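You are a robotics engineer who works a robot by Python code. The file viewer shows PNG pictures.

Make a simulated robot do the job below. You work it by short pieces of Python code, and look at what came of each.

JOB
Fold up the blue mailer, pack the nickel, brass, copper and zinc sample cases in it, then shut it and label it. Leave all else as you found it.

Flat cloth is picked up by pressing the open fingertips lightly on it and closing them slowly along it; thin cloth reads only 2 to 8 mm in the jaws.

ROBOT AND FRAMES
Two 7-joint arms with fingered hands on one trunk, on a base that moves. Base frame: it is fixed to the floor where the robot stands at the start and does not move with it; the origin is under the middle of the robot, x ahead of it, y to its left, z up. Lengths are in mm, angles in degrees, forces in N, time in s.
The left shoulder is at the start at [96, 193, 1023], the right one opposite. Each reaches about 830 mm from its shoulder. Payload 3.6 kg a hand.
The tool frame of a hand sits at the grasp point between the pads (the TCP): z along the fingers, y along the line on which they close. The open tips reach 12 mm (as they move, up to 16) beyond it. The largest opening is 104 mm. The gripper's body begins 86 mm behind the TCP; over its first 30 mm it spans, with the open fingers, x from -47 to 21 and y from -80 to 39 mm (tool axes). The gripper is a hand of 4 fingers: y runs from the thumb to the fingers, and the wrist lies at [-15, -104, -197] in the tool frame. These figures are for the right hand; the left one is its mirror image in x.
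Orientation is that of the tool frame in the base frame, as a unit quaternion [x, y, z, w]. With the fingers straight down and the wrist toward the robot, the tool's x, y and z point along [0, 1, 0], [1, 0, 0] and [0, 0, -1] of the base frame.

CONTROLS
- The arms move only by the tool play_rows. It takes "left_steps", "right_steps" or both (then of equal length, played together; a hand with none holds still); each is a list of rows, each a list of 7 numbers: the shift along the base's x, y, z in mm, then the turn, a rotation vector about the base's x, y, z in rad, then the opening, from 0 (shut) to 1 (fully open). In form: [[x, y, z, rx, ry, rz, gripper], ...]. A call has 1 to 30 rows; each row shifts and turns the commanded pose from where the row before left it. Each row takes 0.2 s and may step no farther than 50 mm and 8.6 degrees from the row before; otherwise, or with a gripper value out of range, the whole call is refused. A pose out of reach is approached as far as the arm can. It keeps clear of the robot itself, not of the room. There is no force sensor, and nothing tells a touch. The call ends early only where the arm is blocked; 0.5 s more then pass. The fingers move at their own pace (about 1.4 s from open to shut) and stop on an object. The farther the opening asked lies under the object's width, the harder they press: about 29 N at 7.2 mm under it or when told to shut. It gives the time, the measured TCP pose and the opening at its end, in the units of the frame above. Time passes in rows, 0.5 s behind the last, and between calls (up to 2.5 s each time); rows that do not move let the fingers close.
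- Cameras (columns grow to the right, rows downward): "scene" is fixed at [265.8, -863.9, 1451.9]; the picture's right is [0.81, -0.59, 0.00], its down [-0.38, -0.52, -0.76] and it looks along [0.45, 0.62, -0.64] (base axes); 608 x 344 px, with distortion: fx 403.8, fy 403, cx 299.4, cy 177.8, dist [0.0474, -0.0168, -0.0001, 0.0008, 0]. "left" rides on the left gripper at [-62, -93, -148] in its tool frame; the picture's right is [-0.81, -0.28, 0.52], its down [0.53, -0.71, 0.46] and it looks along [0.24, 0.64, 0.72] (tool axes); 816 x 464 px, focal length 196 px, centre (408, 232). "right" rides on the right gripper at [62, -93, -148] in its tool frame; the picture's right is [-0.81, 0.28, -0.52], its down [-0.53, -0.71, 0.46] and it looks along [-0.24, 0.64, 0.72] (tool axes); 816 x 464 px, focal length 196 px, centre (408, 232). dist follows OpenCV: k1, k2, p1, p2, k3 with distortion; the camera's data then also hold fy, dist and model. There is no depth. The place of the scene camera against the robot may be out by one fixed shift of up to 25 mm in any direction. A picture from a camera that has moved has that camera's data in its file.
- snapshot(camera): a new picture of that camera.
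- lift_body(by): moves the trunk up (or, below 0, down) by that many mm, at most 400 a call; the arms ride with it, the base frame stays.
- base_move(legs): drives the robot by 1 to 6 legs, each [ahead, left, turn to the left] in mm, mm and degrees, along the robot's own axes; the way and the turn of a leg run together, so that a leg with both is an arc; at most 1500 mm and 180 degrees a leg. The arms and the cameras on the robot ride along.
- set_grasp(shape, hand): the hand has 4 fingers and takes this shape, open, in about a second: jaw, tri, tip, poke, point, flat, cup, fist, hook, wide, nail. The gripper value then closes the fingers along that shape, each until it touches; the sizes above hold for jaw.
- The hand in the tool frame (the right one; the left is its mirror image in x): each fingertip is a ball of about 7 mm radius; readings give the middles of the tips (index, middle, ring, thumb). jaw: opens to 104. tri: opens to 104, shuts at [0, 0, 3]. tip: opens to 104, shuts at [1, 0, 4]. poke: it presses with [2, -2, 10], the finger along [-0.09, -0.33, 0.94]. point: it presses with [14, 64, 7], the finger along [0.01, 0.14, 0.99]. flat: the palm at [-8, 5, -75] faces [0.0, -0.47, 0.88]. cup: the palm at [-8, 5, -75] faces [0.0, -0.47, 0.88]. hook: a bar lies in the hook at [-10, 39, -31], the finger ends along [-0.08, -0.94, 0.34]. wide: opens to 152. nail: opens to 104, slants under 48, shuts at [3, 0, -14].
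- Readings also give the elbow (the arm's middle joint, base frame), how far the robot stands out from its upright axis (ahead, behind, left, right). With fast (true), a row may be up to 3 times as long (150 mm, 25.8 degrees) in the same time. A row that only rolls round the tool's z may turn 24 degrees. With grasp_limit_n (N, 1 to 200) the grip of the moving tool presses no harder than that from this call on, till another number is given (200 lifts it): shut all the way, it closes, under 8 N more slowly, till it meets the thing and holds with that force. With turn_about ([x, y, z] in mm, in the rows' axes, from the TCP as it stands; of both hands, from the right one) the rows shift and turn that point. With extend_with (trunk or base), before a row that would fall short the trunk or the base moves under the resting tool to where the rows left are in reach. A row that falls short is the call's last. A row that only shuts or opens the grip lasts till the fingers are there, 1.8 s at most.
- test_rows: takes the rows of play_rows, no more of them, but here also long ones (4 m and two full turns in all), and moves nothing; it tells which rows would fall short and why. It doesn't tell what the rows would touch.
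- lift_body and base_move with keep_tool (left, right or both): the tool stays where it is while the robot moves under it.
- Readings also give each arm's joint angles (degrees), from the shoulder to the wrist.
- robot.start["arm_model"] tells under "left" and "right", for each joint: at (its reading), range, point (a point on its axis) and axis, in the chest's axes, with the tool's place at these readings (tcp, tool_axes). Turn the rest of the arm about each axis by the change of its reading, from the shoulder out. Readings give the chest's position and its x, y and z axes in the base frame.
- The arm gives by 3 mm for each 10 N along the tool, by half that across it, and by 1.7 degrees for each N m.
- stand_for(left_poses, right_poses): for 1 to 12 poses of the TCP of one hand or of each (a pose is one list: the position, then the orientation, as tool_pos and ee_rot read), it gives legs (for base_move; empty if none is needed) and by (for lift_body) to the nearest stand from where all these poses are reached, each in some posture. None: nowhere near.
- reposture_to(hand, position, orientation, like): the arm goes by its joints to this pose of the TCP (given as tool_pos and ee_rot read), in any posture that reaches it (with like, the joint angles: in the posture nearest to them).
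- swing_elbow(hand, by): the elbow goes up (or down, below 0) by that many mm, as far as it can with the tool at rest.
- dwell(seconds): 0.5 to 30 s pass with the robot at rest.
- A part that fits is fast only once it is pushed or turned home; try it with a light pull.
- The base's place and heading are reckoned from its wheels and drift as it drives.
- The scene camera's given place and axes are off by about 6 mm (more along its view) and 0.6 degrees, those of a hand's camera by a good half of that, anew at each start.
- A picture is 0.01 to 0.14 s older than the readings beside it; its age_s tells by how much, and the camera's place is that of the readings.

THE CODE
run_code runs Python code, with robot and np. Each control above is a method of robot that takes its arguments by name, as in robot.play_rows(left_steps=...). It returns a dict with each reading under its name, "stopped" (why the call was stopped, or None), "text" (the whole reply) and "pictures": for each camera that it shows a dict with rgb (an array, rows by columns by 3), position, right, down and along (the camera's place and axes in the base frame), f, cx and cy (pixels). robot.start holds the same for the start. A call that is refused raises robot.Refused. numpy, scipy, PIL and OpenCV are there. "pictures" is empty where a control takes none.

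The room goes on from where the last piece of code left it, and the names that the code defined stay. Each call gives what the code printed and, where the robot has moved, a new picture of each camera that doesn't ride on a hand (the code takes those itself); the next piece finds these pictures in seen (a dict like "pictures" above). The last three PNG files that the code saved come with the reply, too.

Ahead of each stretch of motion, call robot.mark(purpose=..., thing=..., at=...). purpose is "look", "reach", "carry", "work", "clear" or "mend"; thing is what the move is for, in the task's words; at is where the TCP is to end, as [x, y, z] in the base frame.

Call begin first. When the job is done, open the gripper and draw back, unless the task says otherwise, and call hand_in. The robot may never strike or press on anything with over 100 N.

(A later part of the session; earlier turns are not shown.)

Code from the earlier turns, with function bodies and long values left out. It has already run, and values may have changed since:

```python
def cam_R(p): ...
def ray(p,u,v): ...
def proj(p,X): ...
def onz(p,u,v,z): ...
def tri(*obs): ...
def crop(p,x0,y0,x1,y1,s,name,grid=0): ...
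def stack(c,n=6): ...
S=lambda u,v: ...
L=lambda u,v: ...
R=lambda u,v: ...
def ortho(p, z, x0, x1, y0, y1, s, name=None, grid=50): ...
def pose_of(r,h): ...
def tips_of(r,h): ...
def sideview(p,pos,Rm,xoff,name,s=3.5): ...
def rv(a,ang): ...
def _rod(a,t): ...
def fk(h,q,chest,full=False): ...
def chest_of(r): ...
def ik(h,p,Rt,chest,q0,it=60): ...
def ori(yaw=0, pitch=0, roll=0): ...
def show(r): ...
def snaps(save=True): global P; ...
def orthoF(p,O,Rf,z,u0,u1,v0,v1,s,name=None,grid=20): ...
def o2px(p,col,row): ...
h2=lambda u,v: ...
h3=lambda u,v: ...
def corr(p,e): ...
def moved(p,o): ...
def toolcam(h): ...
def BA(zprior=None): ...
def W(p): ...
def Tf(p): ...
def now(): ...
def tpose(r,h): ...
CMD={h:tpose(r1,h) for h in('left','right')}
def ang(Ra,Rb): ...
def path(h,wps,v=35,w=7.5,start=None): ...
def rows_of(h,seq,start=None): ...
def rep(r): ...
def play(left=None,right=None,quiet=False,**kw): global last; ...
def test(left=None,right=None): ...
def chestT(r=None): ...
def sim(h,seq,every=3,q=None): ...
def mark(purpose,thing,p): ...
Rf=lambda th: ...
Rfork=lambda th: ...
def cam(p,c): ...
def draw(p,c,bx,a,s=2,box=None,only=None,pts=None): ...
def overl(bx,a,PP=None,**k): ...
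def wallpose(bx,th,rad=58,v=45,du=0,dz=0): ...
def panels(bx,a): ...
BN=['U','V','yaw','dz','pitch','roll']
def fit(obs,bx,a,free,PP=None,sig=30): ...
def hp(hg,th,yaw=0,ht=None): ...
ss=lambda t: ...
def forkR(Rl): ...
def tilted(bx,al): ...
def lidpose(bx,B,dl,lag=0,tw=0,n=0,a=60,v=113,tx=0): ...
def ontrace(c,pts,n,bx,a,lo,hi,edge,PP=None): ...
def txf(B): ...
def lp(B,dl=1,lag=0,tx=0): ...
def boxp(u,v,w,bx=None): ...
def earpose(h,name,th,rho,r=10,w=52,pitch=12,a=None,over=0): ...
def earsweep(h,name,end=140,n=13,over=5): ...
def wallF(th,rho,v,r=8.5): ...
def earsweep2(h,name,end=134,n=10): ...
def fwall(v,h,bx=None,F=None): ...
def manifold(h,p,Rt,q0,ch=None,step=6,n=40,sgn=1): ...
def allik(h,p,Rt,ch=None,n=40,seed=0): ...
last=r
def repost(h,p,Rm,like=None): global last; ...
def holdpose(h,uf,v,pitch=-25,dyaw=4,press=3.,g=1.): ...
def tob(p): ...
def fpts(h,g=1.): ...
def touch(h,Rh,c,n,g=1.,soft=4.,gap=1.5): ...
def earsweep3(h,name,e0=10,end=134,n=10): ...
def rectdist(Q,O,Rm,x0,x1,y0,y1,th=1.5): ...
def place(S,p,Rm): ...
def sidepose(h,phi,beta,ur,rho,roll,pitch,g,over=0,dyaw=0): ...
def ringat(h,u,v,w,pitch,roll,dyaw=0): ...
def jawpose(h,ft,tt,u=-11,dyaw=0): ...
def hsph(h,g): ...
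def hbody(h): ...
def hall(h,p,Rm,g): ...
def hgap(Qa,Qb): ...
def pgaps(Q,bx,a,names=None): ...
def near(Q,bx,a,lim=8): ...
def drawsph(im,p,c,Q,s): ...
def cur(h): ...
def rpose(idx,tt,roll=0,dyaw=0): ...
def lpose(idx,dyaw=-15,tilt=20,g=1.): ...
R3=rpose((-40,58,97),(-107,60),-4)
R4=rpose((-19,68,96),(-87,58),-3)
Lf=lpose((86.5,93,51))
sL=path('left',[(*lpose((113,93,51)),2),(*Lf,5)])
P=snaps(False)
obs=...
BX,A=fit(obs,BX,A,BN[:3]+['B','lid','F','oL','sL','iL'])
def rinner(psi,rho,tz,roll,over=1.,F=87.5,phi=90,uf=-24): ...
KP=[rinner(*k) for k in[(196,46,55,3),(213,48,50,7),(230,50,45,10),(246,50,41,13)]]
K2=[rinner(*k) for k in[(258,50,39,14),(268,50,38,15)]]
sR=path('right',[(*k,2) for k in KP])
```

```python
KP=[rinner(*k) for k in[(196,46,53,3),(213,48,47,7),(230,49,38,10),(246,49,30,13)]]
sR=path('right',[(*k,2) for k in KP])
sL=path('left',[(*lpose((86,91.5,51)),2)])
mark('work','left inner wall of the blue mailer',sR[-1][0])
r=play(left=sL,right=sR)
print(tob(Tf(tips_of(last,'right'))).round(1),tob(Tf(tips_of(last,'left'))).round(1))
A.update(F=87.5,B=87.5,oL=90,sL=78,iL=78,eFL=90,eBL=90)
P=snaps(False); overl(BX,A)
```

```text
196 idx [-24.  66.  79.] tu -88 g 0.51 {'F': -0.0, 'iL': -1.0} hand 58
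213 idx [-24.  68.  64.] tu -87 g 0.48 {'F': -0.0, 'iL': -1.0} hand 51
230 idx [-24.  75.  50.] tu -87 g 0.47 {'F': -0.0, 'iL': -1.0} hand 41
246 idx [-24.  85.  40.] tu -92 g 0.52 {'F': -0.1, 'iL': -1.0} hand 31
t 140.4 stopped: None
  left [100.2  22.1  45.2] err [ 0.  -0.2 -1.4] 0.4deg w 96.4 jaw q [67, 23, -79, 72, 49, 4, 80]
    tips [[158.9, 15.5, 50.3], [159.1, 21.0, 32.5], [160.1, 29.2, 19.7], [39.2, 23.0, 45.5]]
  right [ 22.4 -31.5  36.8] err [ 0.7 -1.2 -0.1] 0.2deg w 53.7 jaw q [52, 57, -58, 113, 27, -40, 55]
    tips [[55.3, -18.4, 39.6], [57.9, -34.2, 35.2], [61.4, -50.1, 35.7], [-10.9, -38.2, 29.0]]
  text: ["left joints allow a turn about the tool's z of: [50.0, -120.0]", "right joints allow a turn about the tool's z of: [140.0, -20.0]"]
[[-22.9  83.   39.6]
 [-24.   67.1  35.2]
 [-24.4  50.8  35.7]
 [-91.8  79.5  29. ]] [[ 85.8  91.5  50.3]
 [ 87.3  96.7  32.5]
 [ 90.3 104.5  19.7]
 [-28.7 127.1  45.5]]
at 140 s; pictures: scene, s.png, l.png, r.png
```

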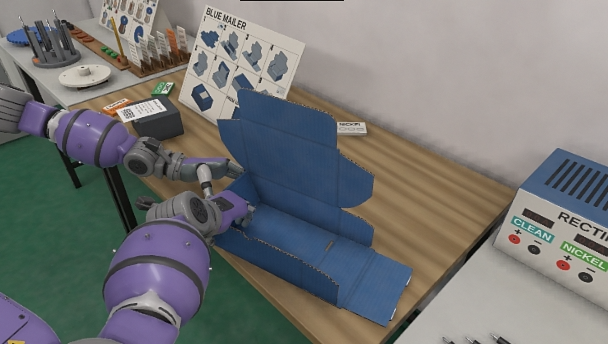

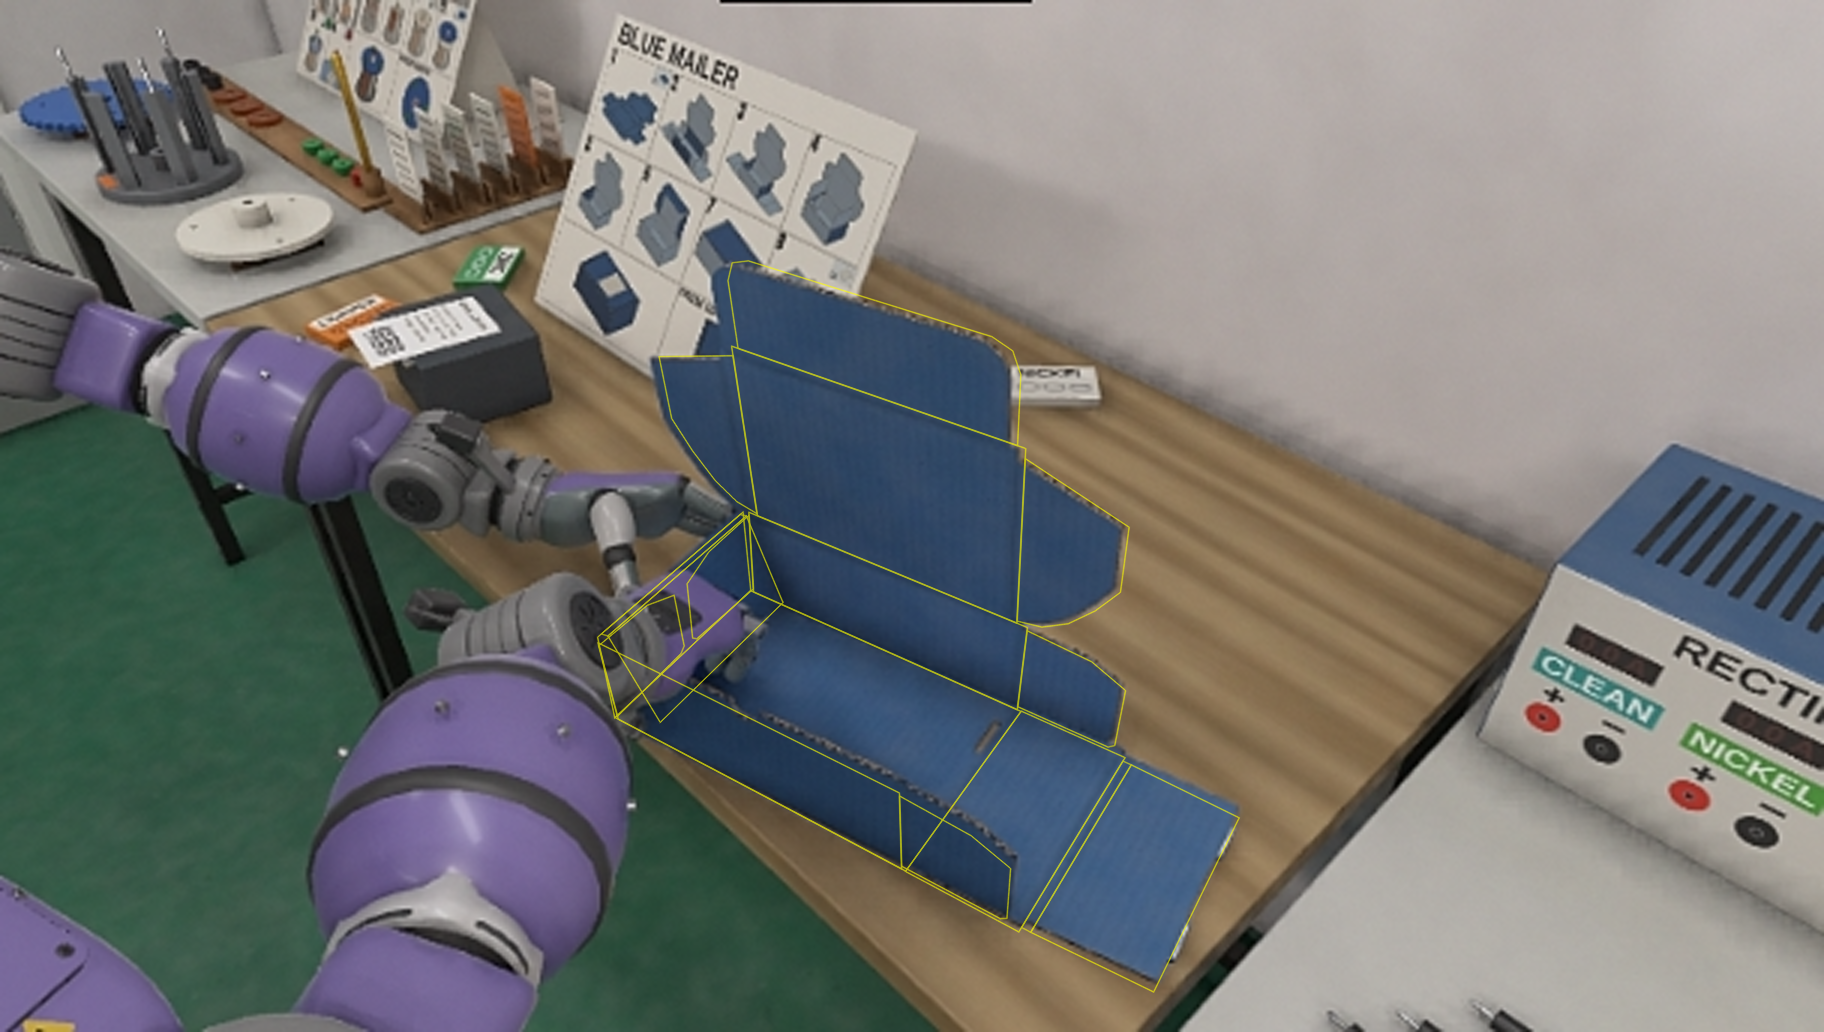

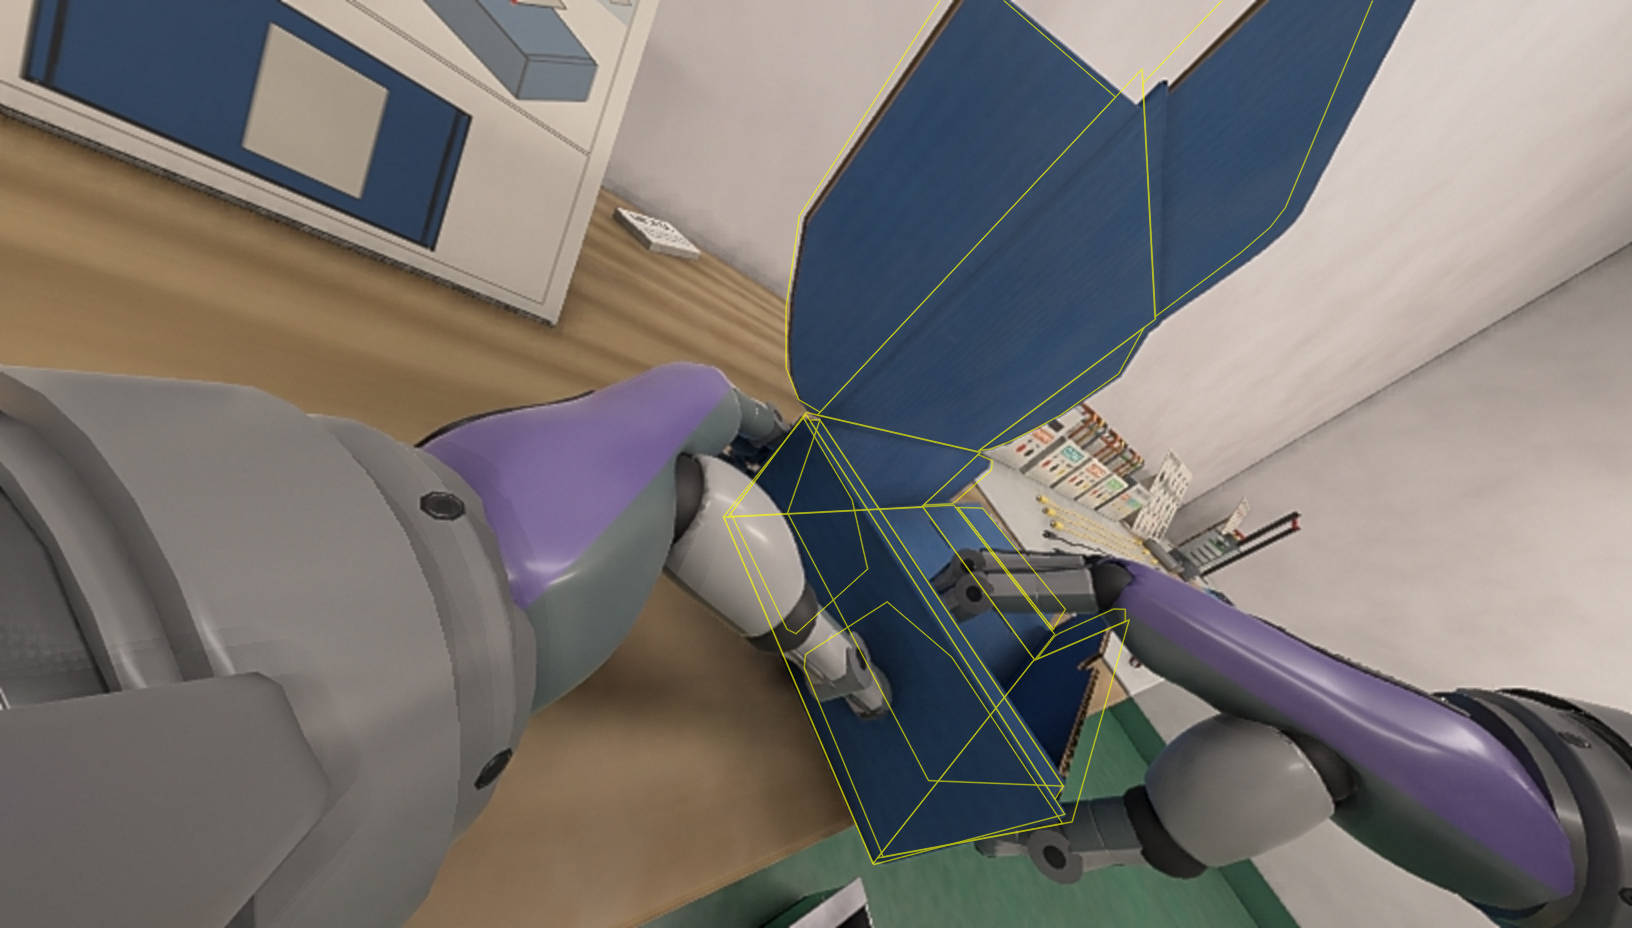

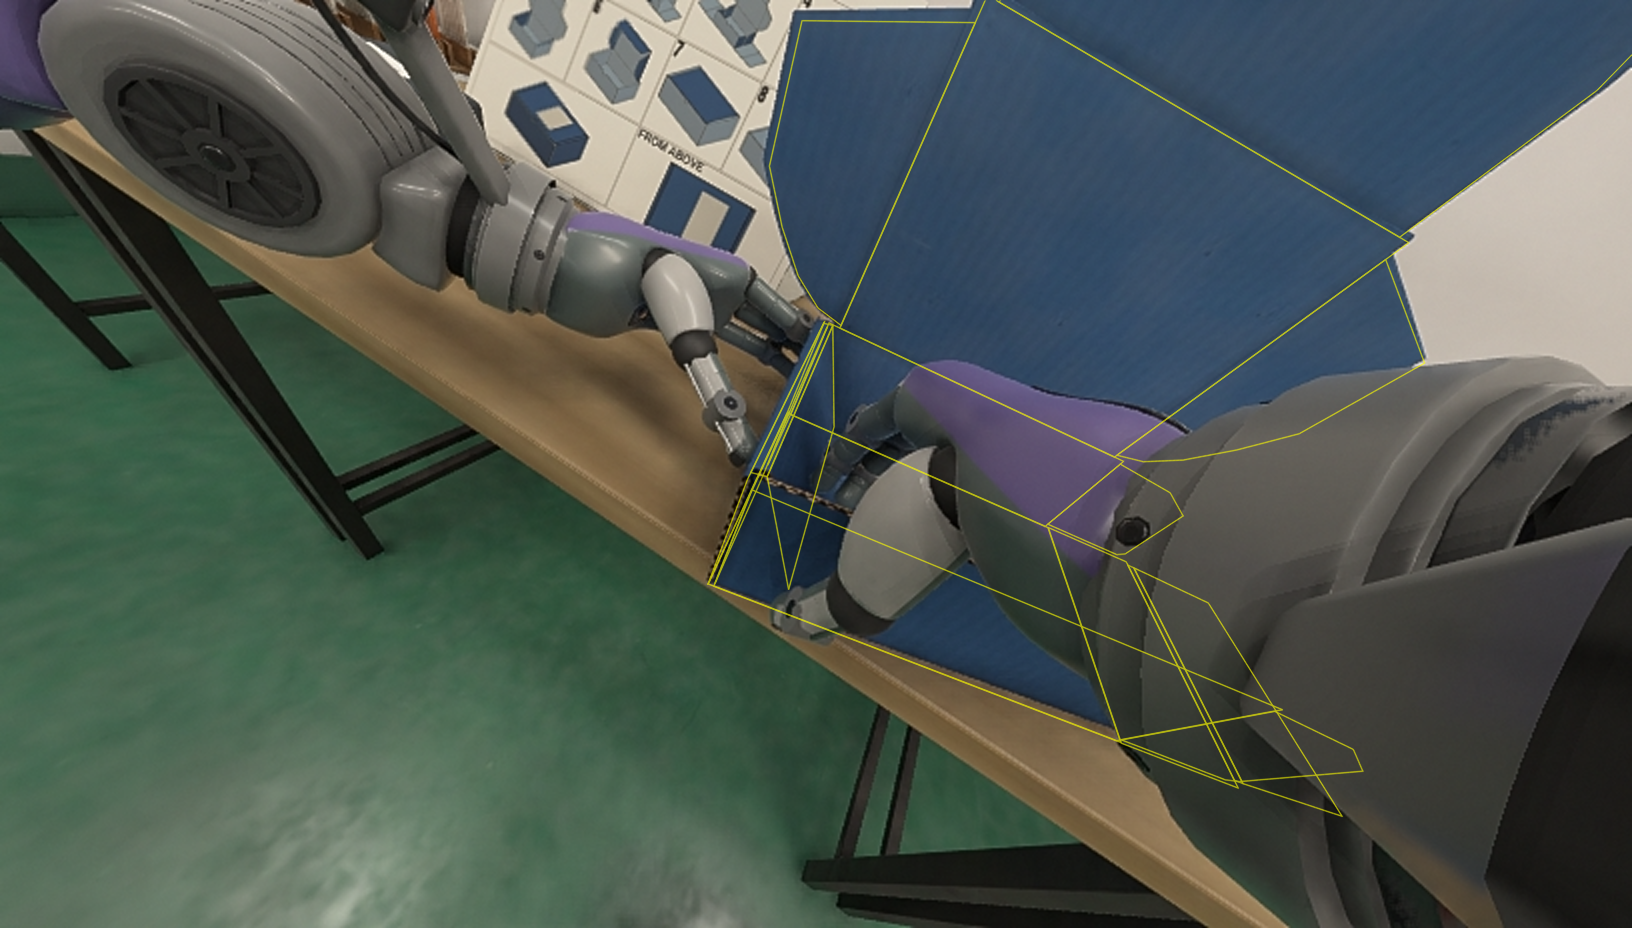

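```python
K2=[rinner(257,49,24,14,over=1.5,F=83),rinner(265,49,21,14,over=2,F=83),rinner(270,49,20,14,over=3,F=83)]
sR=path('right',[(*k,2) for k in K2])
mark('work','left inner wall of the blue mailer',sR[-1][0])
r=play(right=sR)
print(r['text'][-700:])
print(tob(Tf(tips_of(last,'right'))).round(1),tob(Tf(tips_of(last,'left'))).round(1))
A.update(F=88,B=88,oL=90,sL=90,iL=90)
P=snaps(False); overl(BX,A)
```

```text
257 idx [-24.  94.  35.] tu -107 g 0.66 {'F': -0.4, 'iL': -1.5} hand 19
265 idx [-24. 101.  33.] tu -109 g 0.67 {'F': -0.3, 'eFL': 5.3, 'iL': -2.0} hand 13
270 idx [-24. 106.  32.] tu -109 g 0.68 {'F': -0.3, 'eFL': 0.1, 'oL': 3.0, 'sL': 6.9, 'iL': -3.0} hand 8
t 142.1 stopped: None
  left [98.1 22.5 46.3] err [-2.   0.2 -0.3] 0.4deg w 97.9 jaw q [68, 23, -79, 72, 50, 4, 80]
    tips [[158.1, 16.5, 49.8], [157.0, 21.2, 33.7], [158.1, 29.5, 21.0], [38.4, 23.1, 46.3]]
  right [  9.5 -13.9  28.9] err [ 0.8 -2.5  1.4] 0.8deg w 72.2 jaw q [50, 55, -58, 115, 23, -42, 58]
    tips [[51.8, 0.5, 32.7], [52.2, -15.5, 28.4], [56.1, -32.6, 28.9], [-32.3, -21.5, 19.3]]
  text: ["right joints allow a turn about the tool's z of: [90.0, -30.0]"]
1.5, 49.5, 4.3, 80.3]
left_elbow: [204.1, 95.9, 1015.0]
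right_tool_pos: [456.5, -297.3, 828.3]
right_ee_rot: [0.561, 0.815, 0.133, -0.055]
right_gripper_width: 72.2
right_shape: jaw
right_fingertips: [[5.0, 44.3, 4.4], [-11.2, 41.0, 4.4], [-28.1, 41.6, -0.3], [-0.1, -43.5, 3.0]]
right_joint angles: [49.8, 54.8, -57.5, 114.8, 23.4, -41.5, 57.5]
right_elbow: [189.9, -633.9, 1048.9]
right joints allow a turn about the tool's z of: [90.0, -30.0]
trunk travel left (down, up): [-451.0, 85.0]
robot x, y, heading: [-21.1, -221.9, 7.4]
stands out: [632.0, 260.0, 360.0, 509.0]
chest position: [13.3, -218.7, 1230.3]
chest axes: [[0.913, 0.1191, -0.3903], [-0.1293, 0.9916, 0.0], [0.387, 0.0504, 0.9207]]
[[ -21.8  102.2   32.7]
 [ -25.1   86.6   28.4]
 [ -25.4   69.1   28.9]
 [-108.7  100.8   19.3]] [[ 85.3  92.6  49.8]
 [ 85.4  97.4  33.7]
 [ 88.4 105.2  21. ]
 [-29.4 127.3  46.3]]
at 142 s; pictures: scene, s.png, l.png, r.png
```

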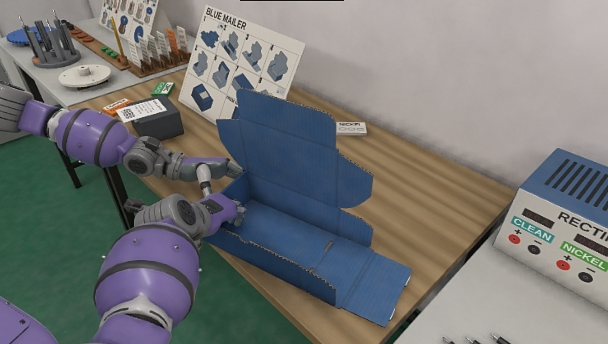

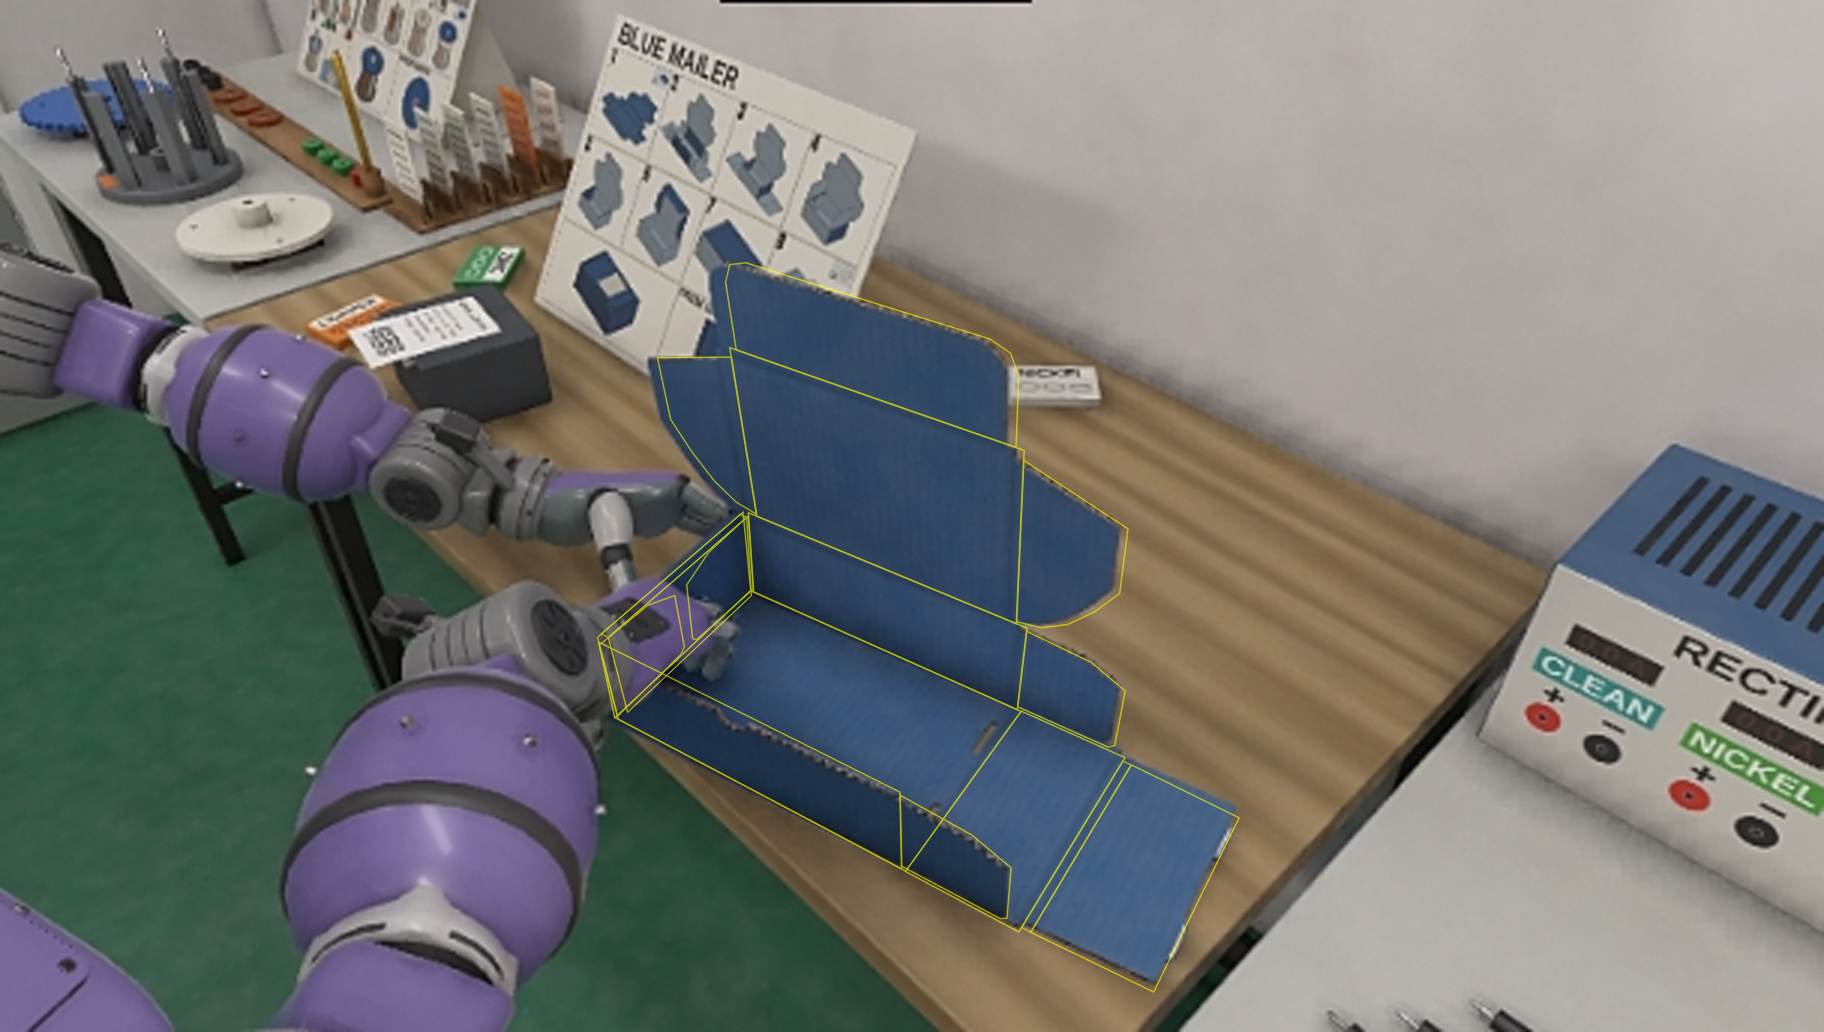

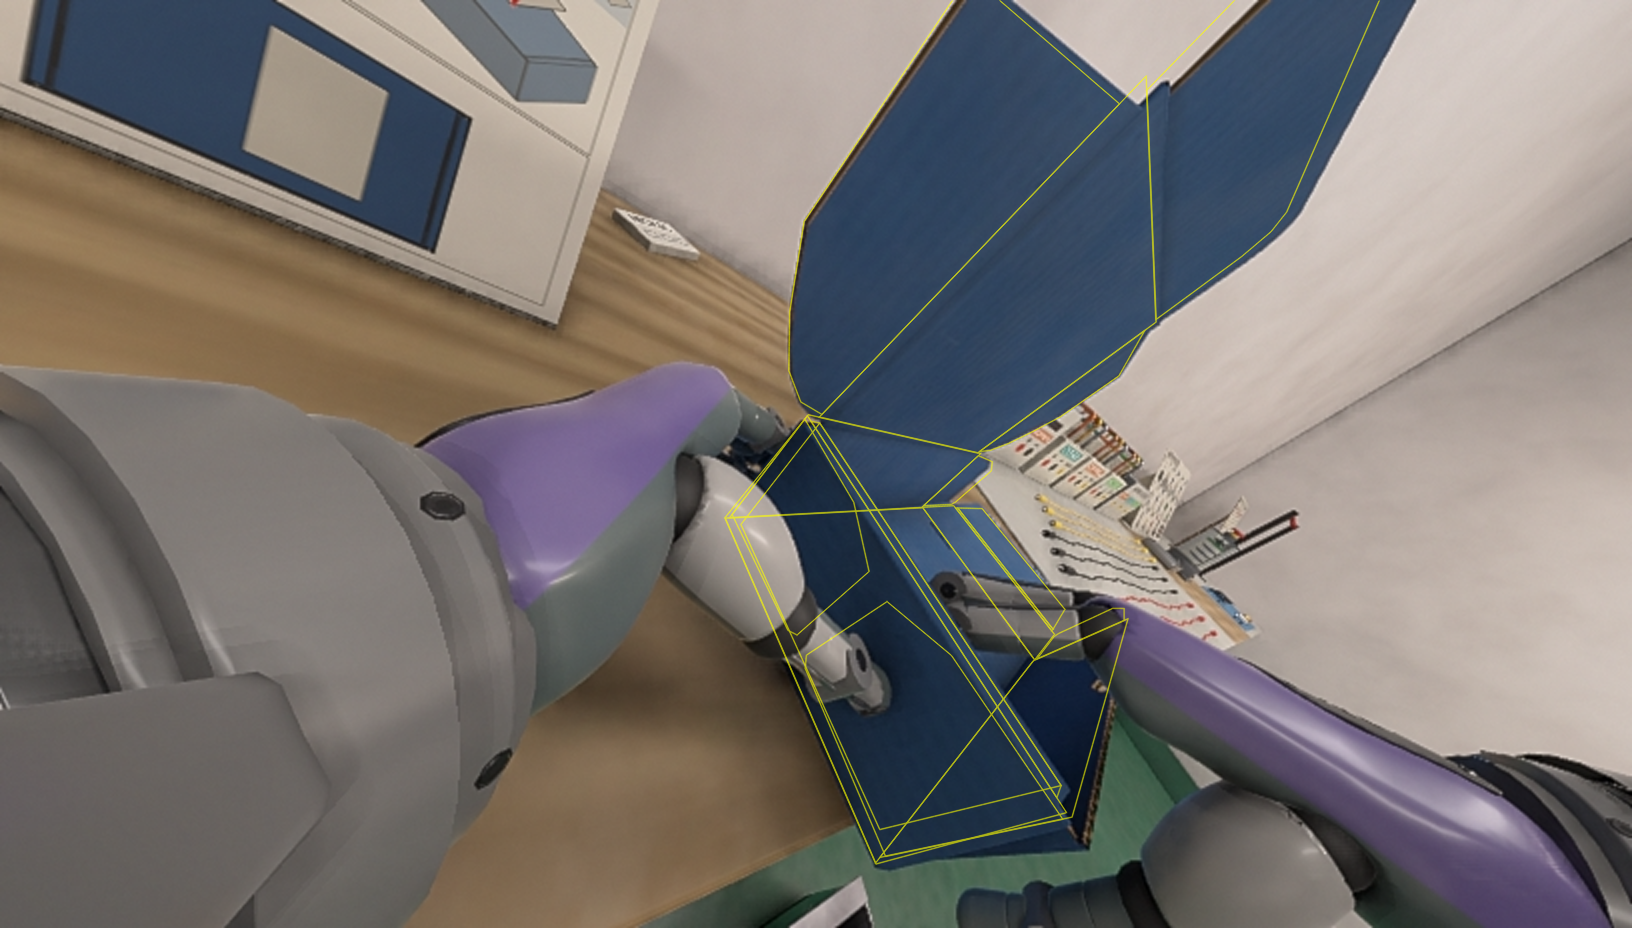

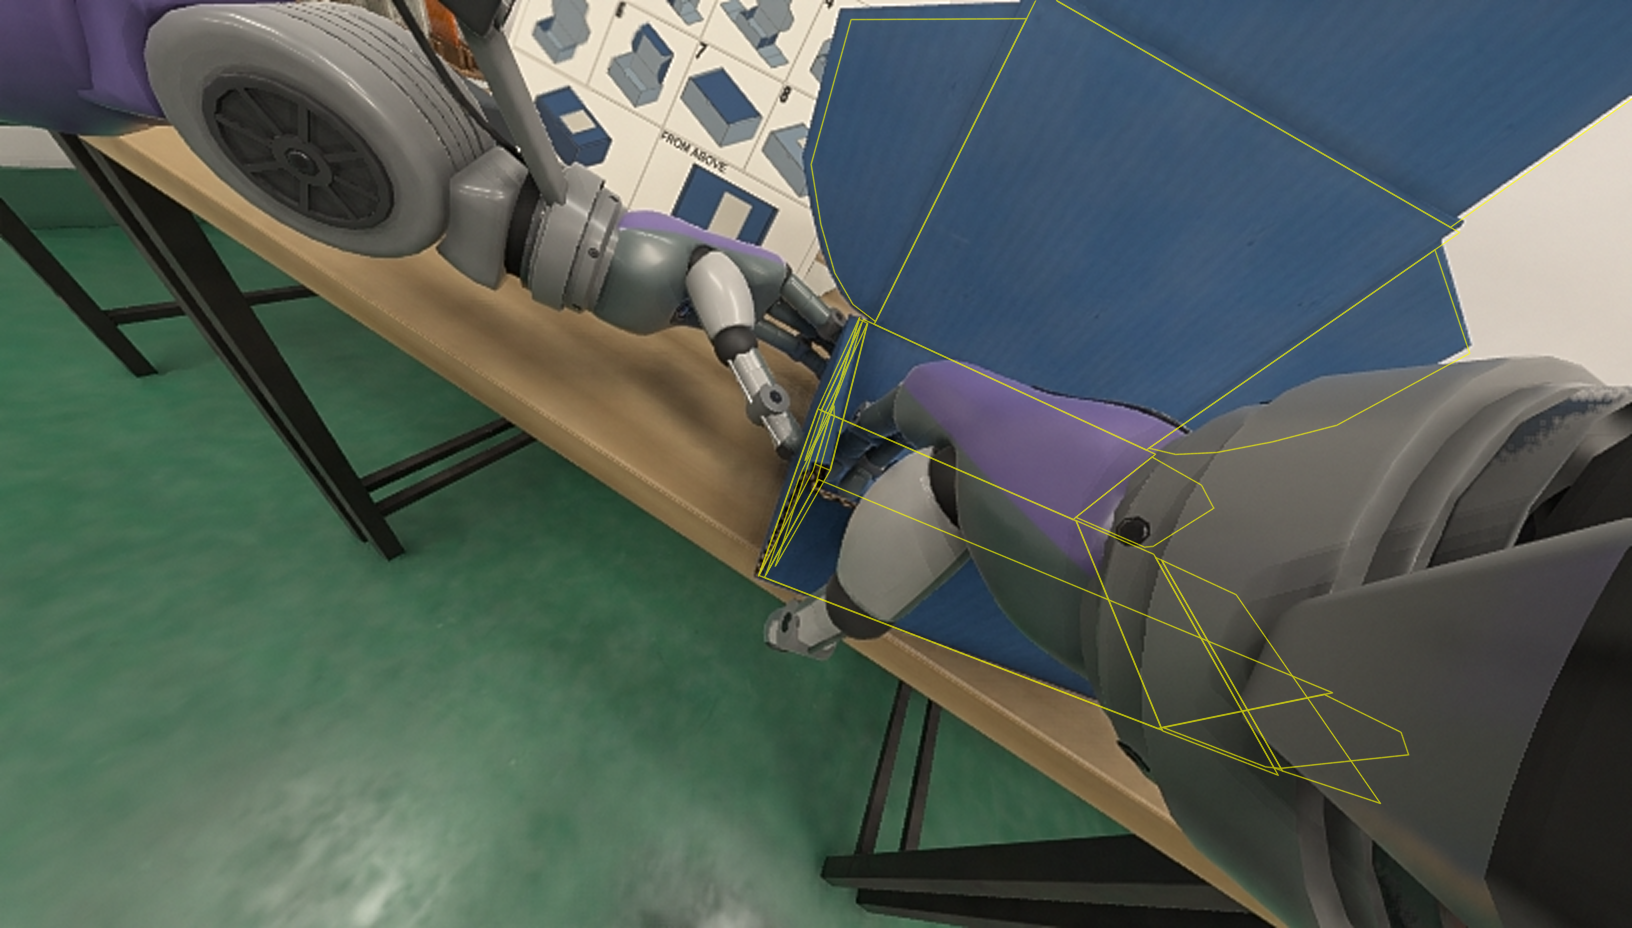

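```python
obs=[('scene','base',(40.2,-111.5),(985,737)),('scene','eBR',3,(1120,687)),('scene','wR',5,(1119,528)),('scene','iR',2,(1236,806)),('scene','iR',1,(1154,980)),('scene','wL',5,(649,358)),('scene','eFR',3,(1009,866)),
     ('right','F',1,(759,577)),('right','wL',5,(840,9)),('right','wR',5,(1473,345)),('left','F',2,(1089,849)),('left','oL',0,(880,866))]
BX,A=fit(obs,BX,A,BN[:3]+['B','lid','F'])
print(tob(Tf(tips_of(last,'right'))).round(1),tob(Tf(tips_of(last,'left'))).round(1))
crop(P['right'],360,145,460,305,10,'r.png'); crop(P['scene'],205,160,285,240,14,'s.png'); crop(P['left'],420,320,580,450,8,'l.png')
```

```text
fit [98.1, -90.8, 14.7, 1.5, 0.0, 0.0] {'F': 83.3, 'B': 92.7, 'lid': 2.2, 'oL': 90, 'wL': 0, 'eBL': 90, 'eFL': 90, 'sL': 90, 'iL': 90} res [0.5, 0.4, 0.3, 0.6, 0.6, 1.8, 0.2, 1.2, 0.8, 4.2, 0.1, 2.9]
[[ -21.6  100.1   32.7]
 [ -25.2   84.6   28.4]
 [ -25.8   67.    28.9]
 [-108.5  100.2   19.3]] [[ 85.3  88.6  49.8]
 [ 85.5  93.3  33.7]
 [ 88.6 101.1  21. ]
 [-28.8 125.3  46.3]]
at 142 s; pictures: r.png, s.png, l.png
```

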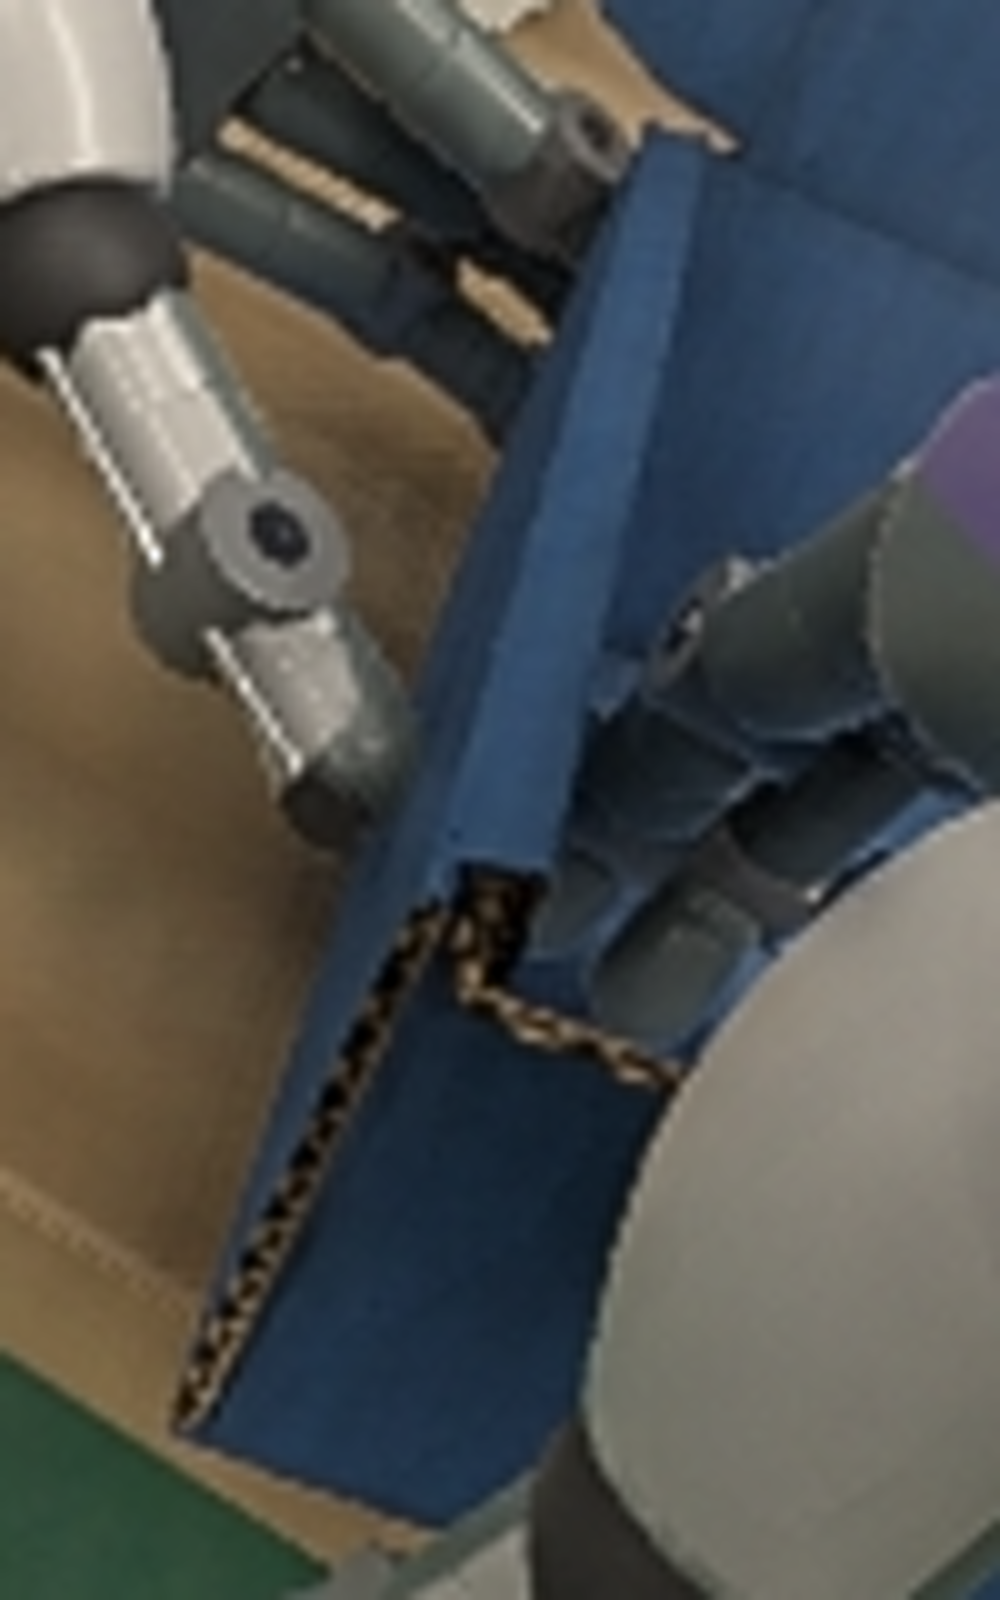

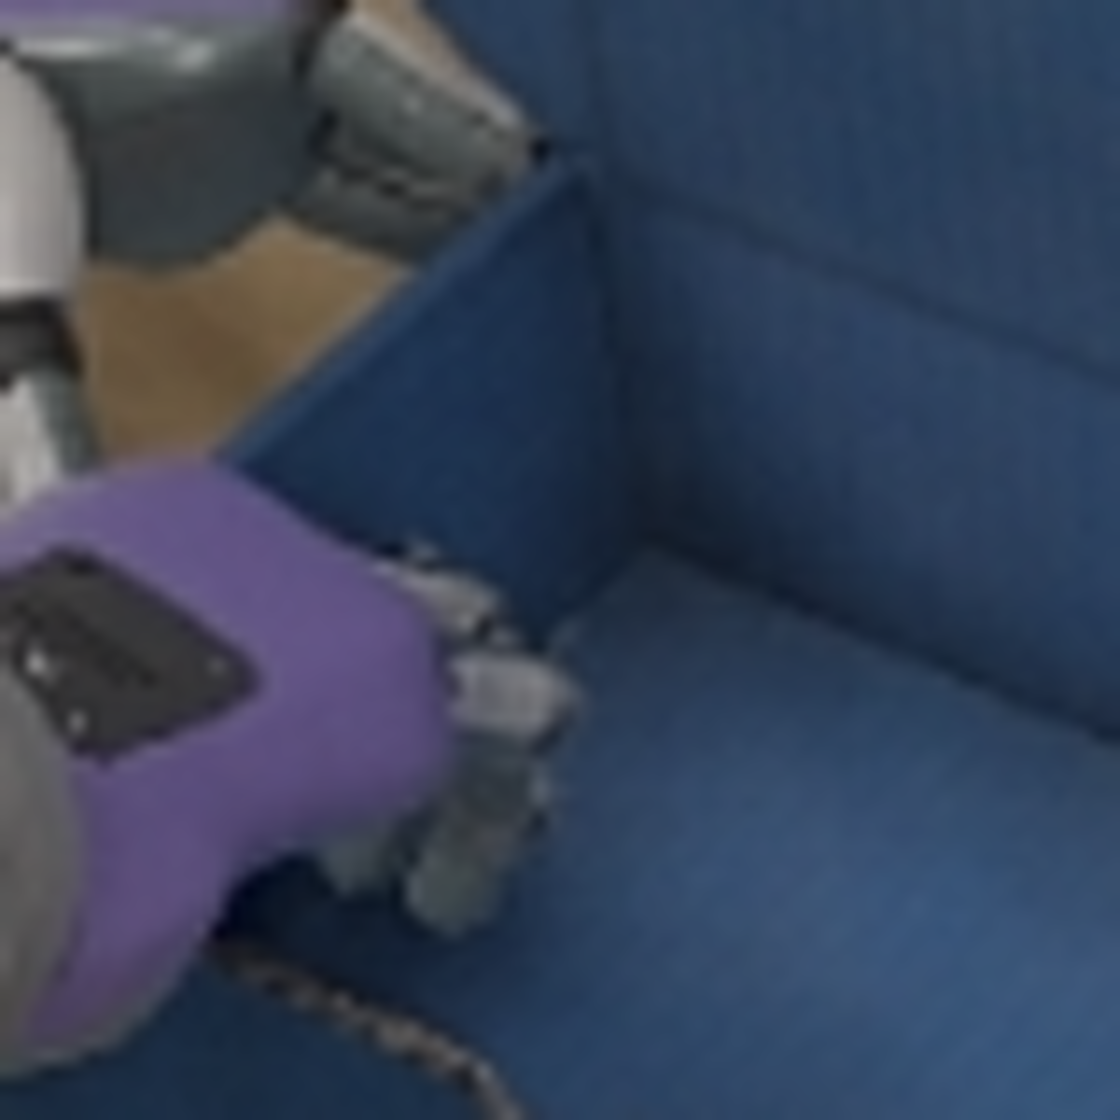

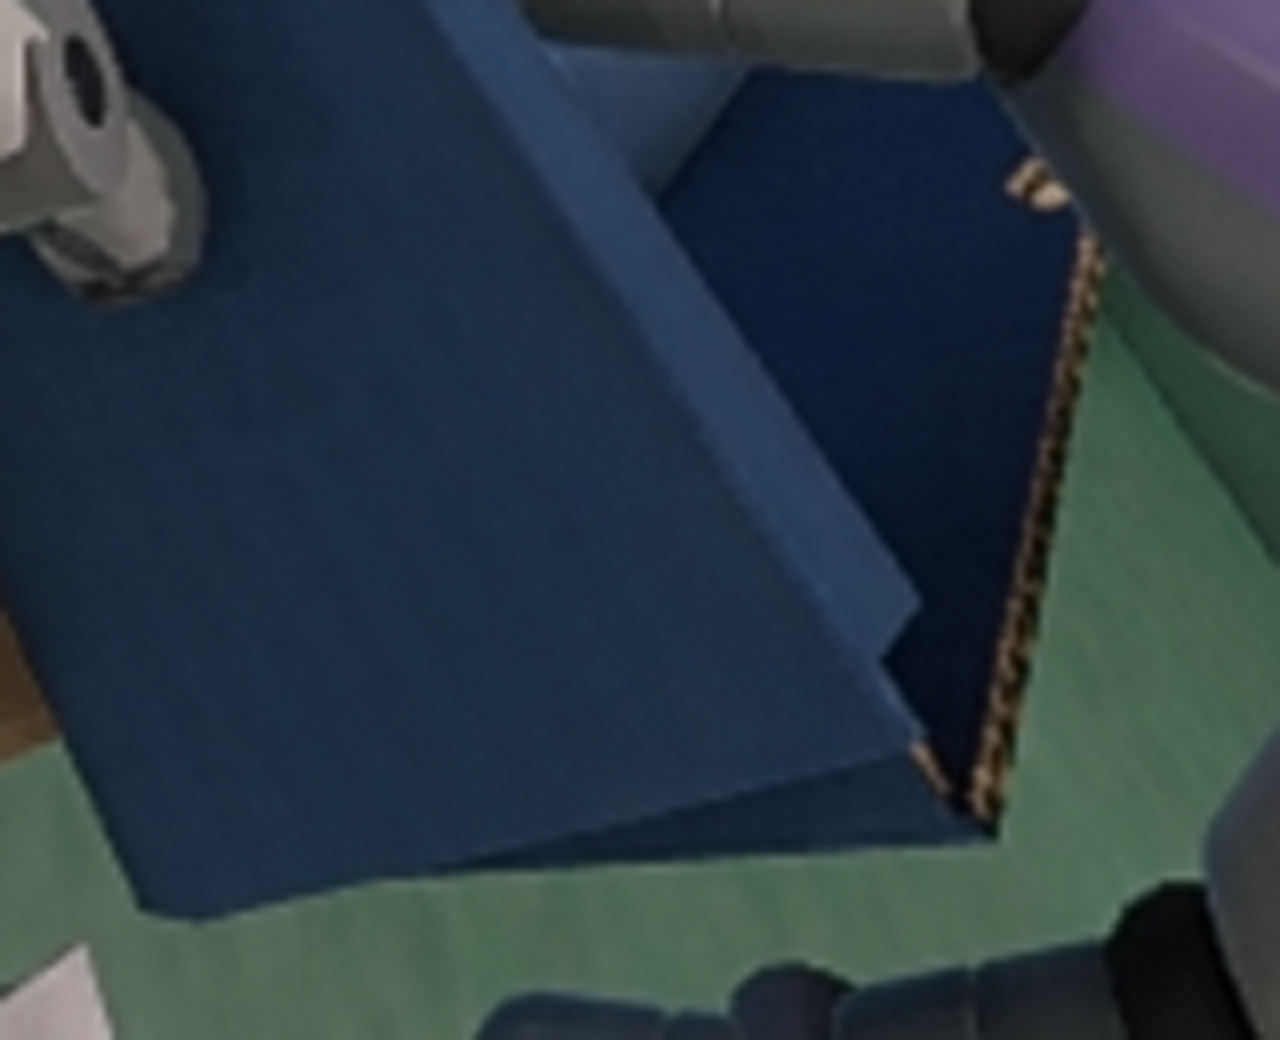

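```python
def bd(u,v,w): return boxp(u,v,w)-boxp(0,0,0)
sR=path('right',[(CMD['right'][0]+bd(0,4,-1),None,None,2),(CMD['right'][0]+bd(0,4.5,-4),None,None,2)])
sL=path('left',[(CMD['left'][0]+bd(0,-2,0),None,None,2)])
r=play(left=sL,right=sR)
print([l for l in r['text'].split('\n') if 'click' in l.lower()], [k for k in r if not k.startswith(('left','right'))])
print(tob(Tf(tips_of(last,'right'))).round(1),tob(Tf(tips_of(last,'left'))).round(1))
P=snaps(False)
crop(P['right'],360,145,460,305,10,'r.png'); crop(P['scene'],205,160,285,240,14,'s.png'); crop(P['left'],420,320,580,450,8,'l.png')
```

```text
t 143.8 stopped: None
  left [98.2 22.2 46.1] err [-2.5  1.9 -0.5] 0.5deg w 95.3 jaw q [68, 23, -80, 71, 50, 5, 81]
    tips [[155.9, 15.0, 51.1], [157.1, 20.7, 33.6], [158.2, 29.0, 20.8], [38.4, 22.9, 46.0]]
  right [  9.4 -12.   25.7] err [ 1.8 -5.   2.2] 1.0deg w 69.2 jaw q [49, 54, -57, 114, 22, -42, 58]
    tips [[49.1, 2.3, 30.4], [52.1, -13.8, 25.2], [55.9, -30.9, 25.8], [-32.5, -19.5, 16.0]]
  text: ["left joints allow a turn about the tool's z of: [50.0, -120.0]", "right joints allow a turn about the tool's z of: [90.0, -30.0]"]
[] ['stopped', 'text', 'clock', 'trunk travel left (down, up)', 'robot x, y, heading', 'stands out', 'chest position', 'chest axes', 'pictures']
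[[ -23.7  102.5   30.4]
 [ -24.9   86.2   25.2]
 [ -25.6   68.6   25.8]
 [-108.1  102.2   16. ]] [[ 82.8  87.7  51.1]
 [ 85.4  92.9  33.6]
 [ 88.6 100.6  20.8]
 [-28.7 125.2  46. ]]
at 144 s; pictures: scene, r.png, s.png, l.png
```

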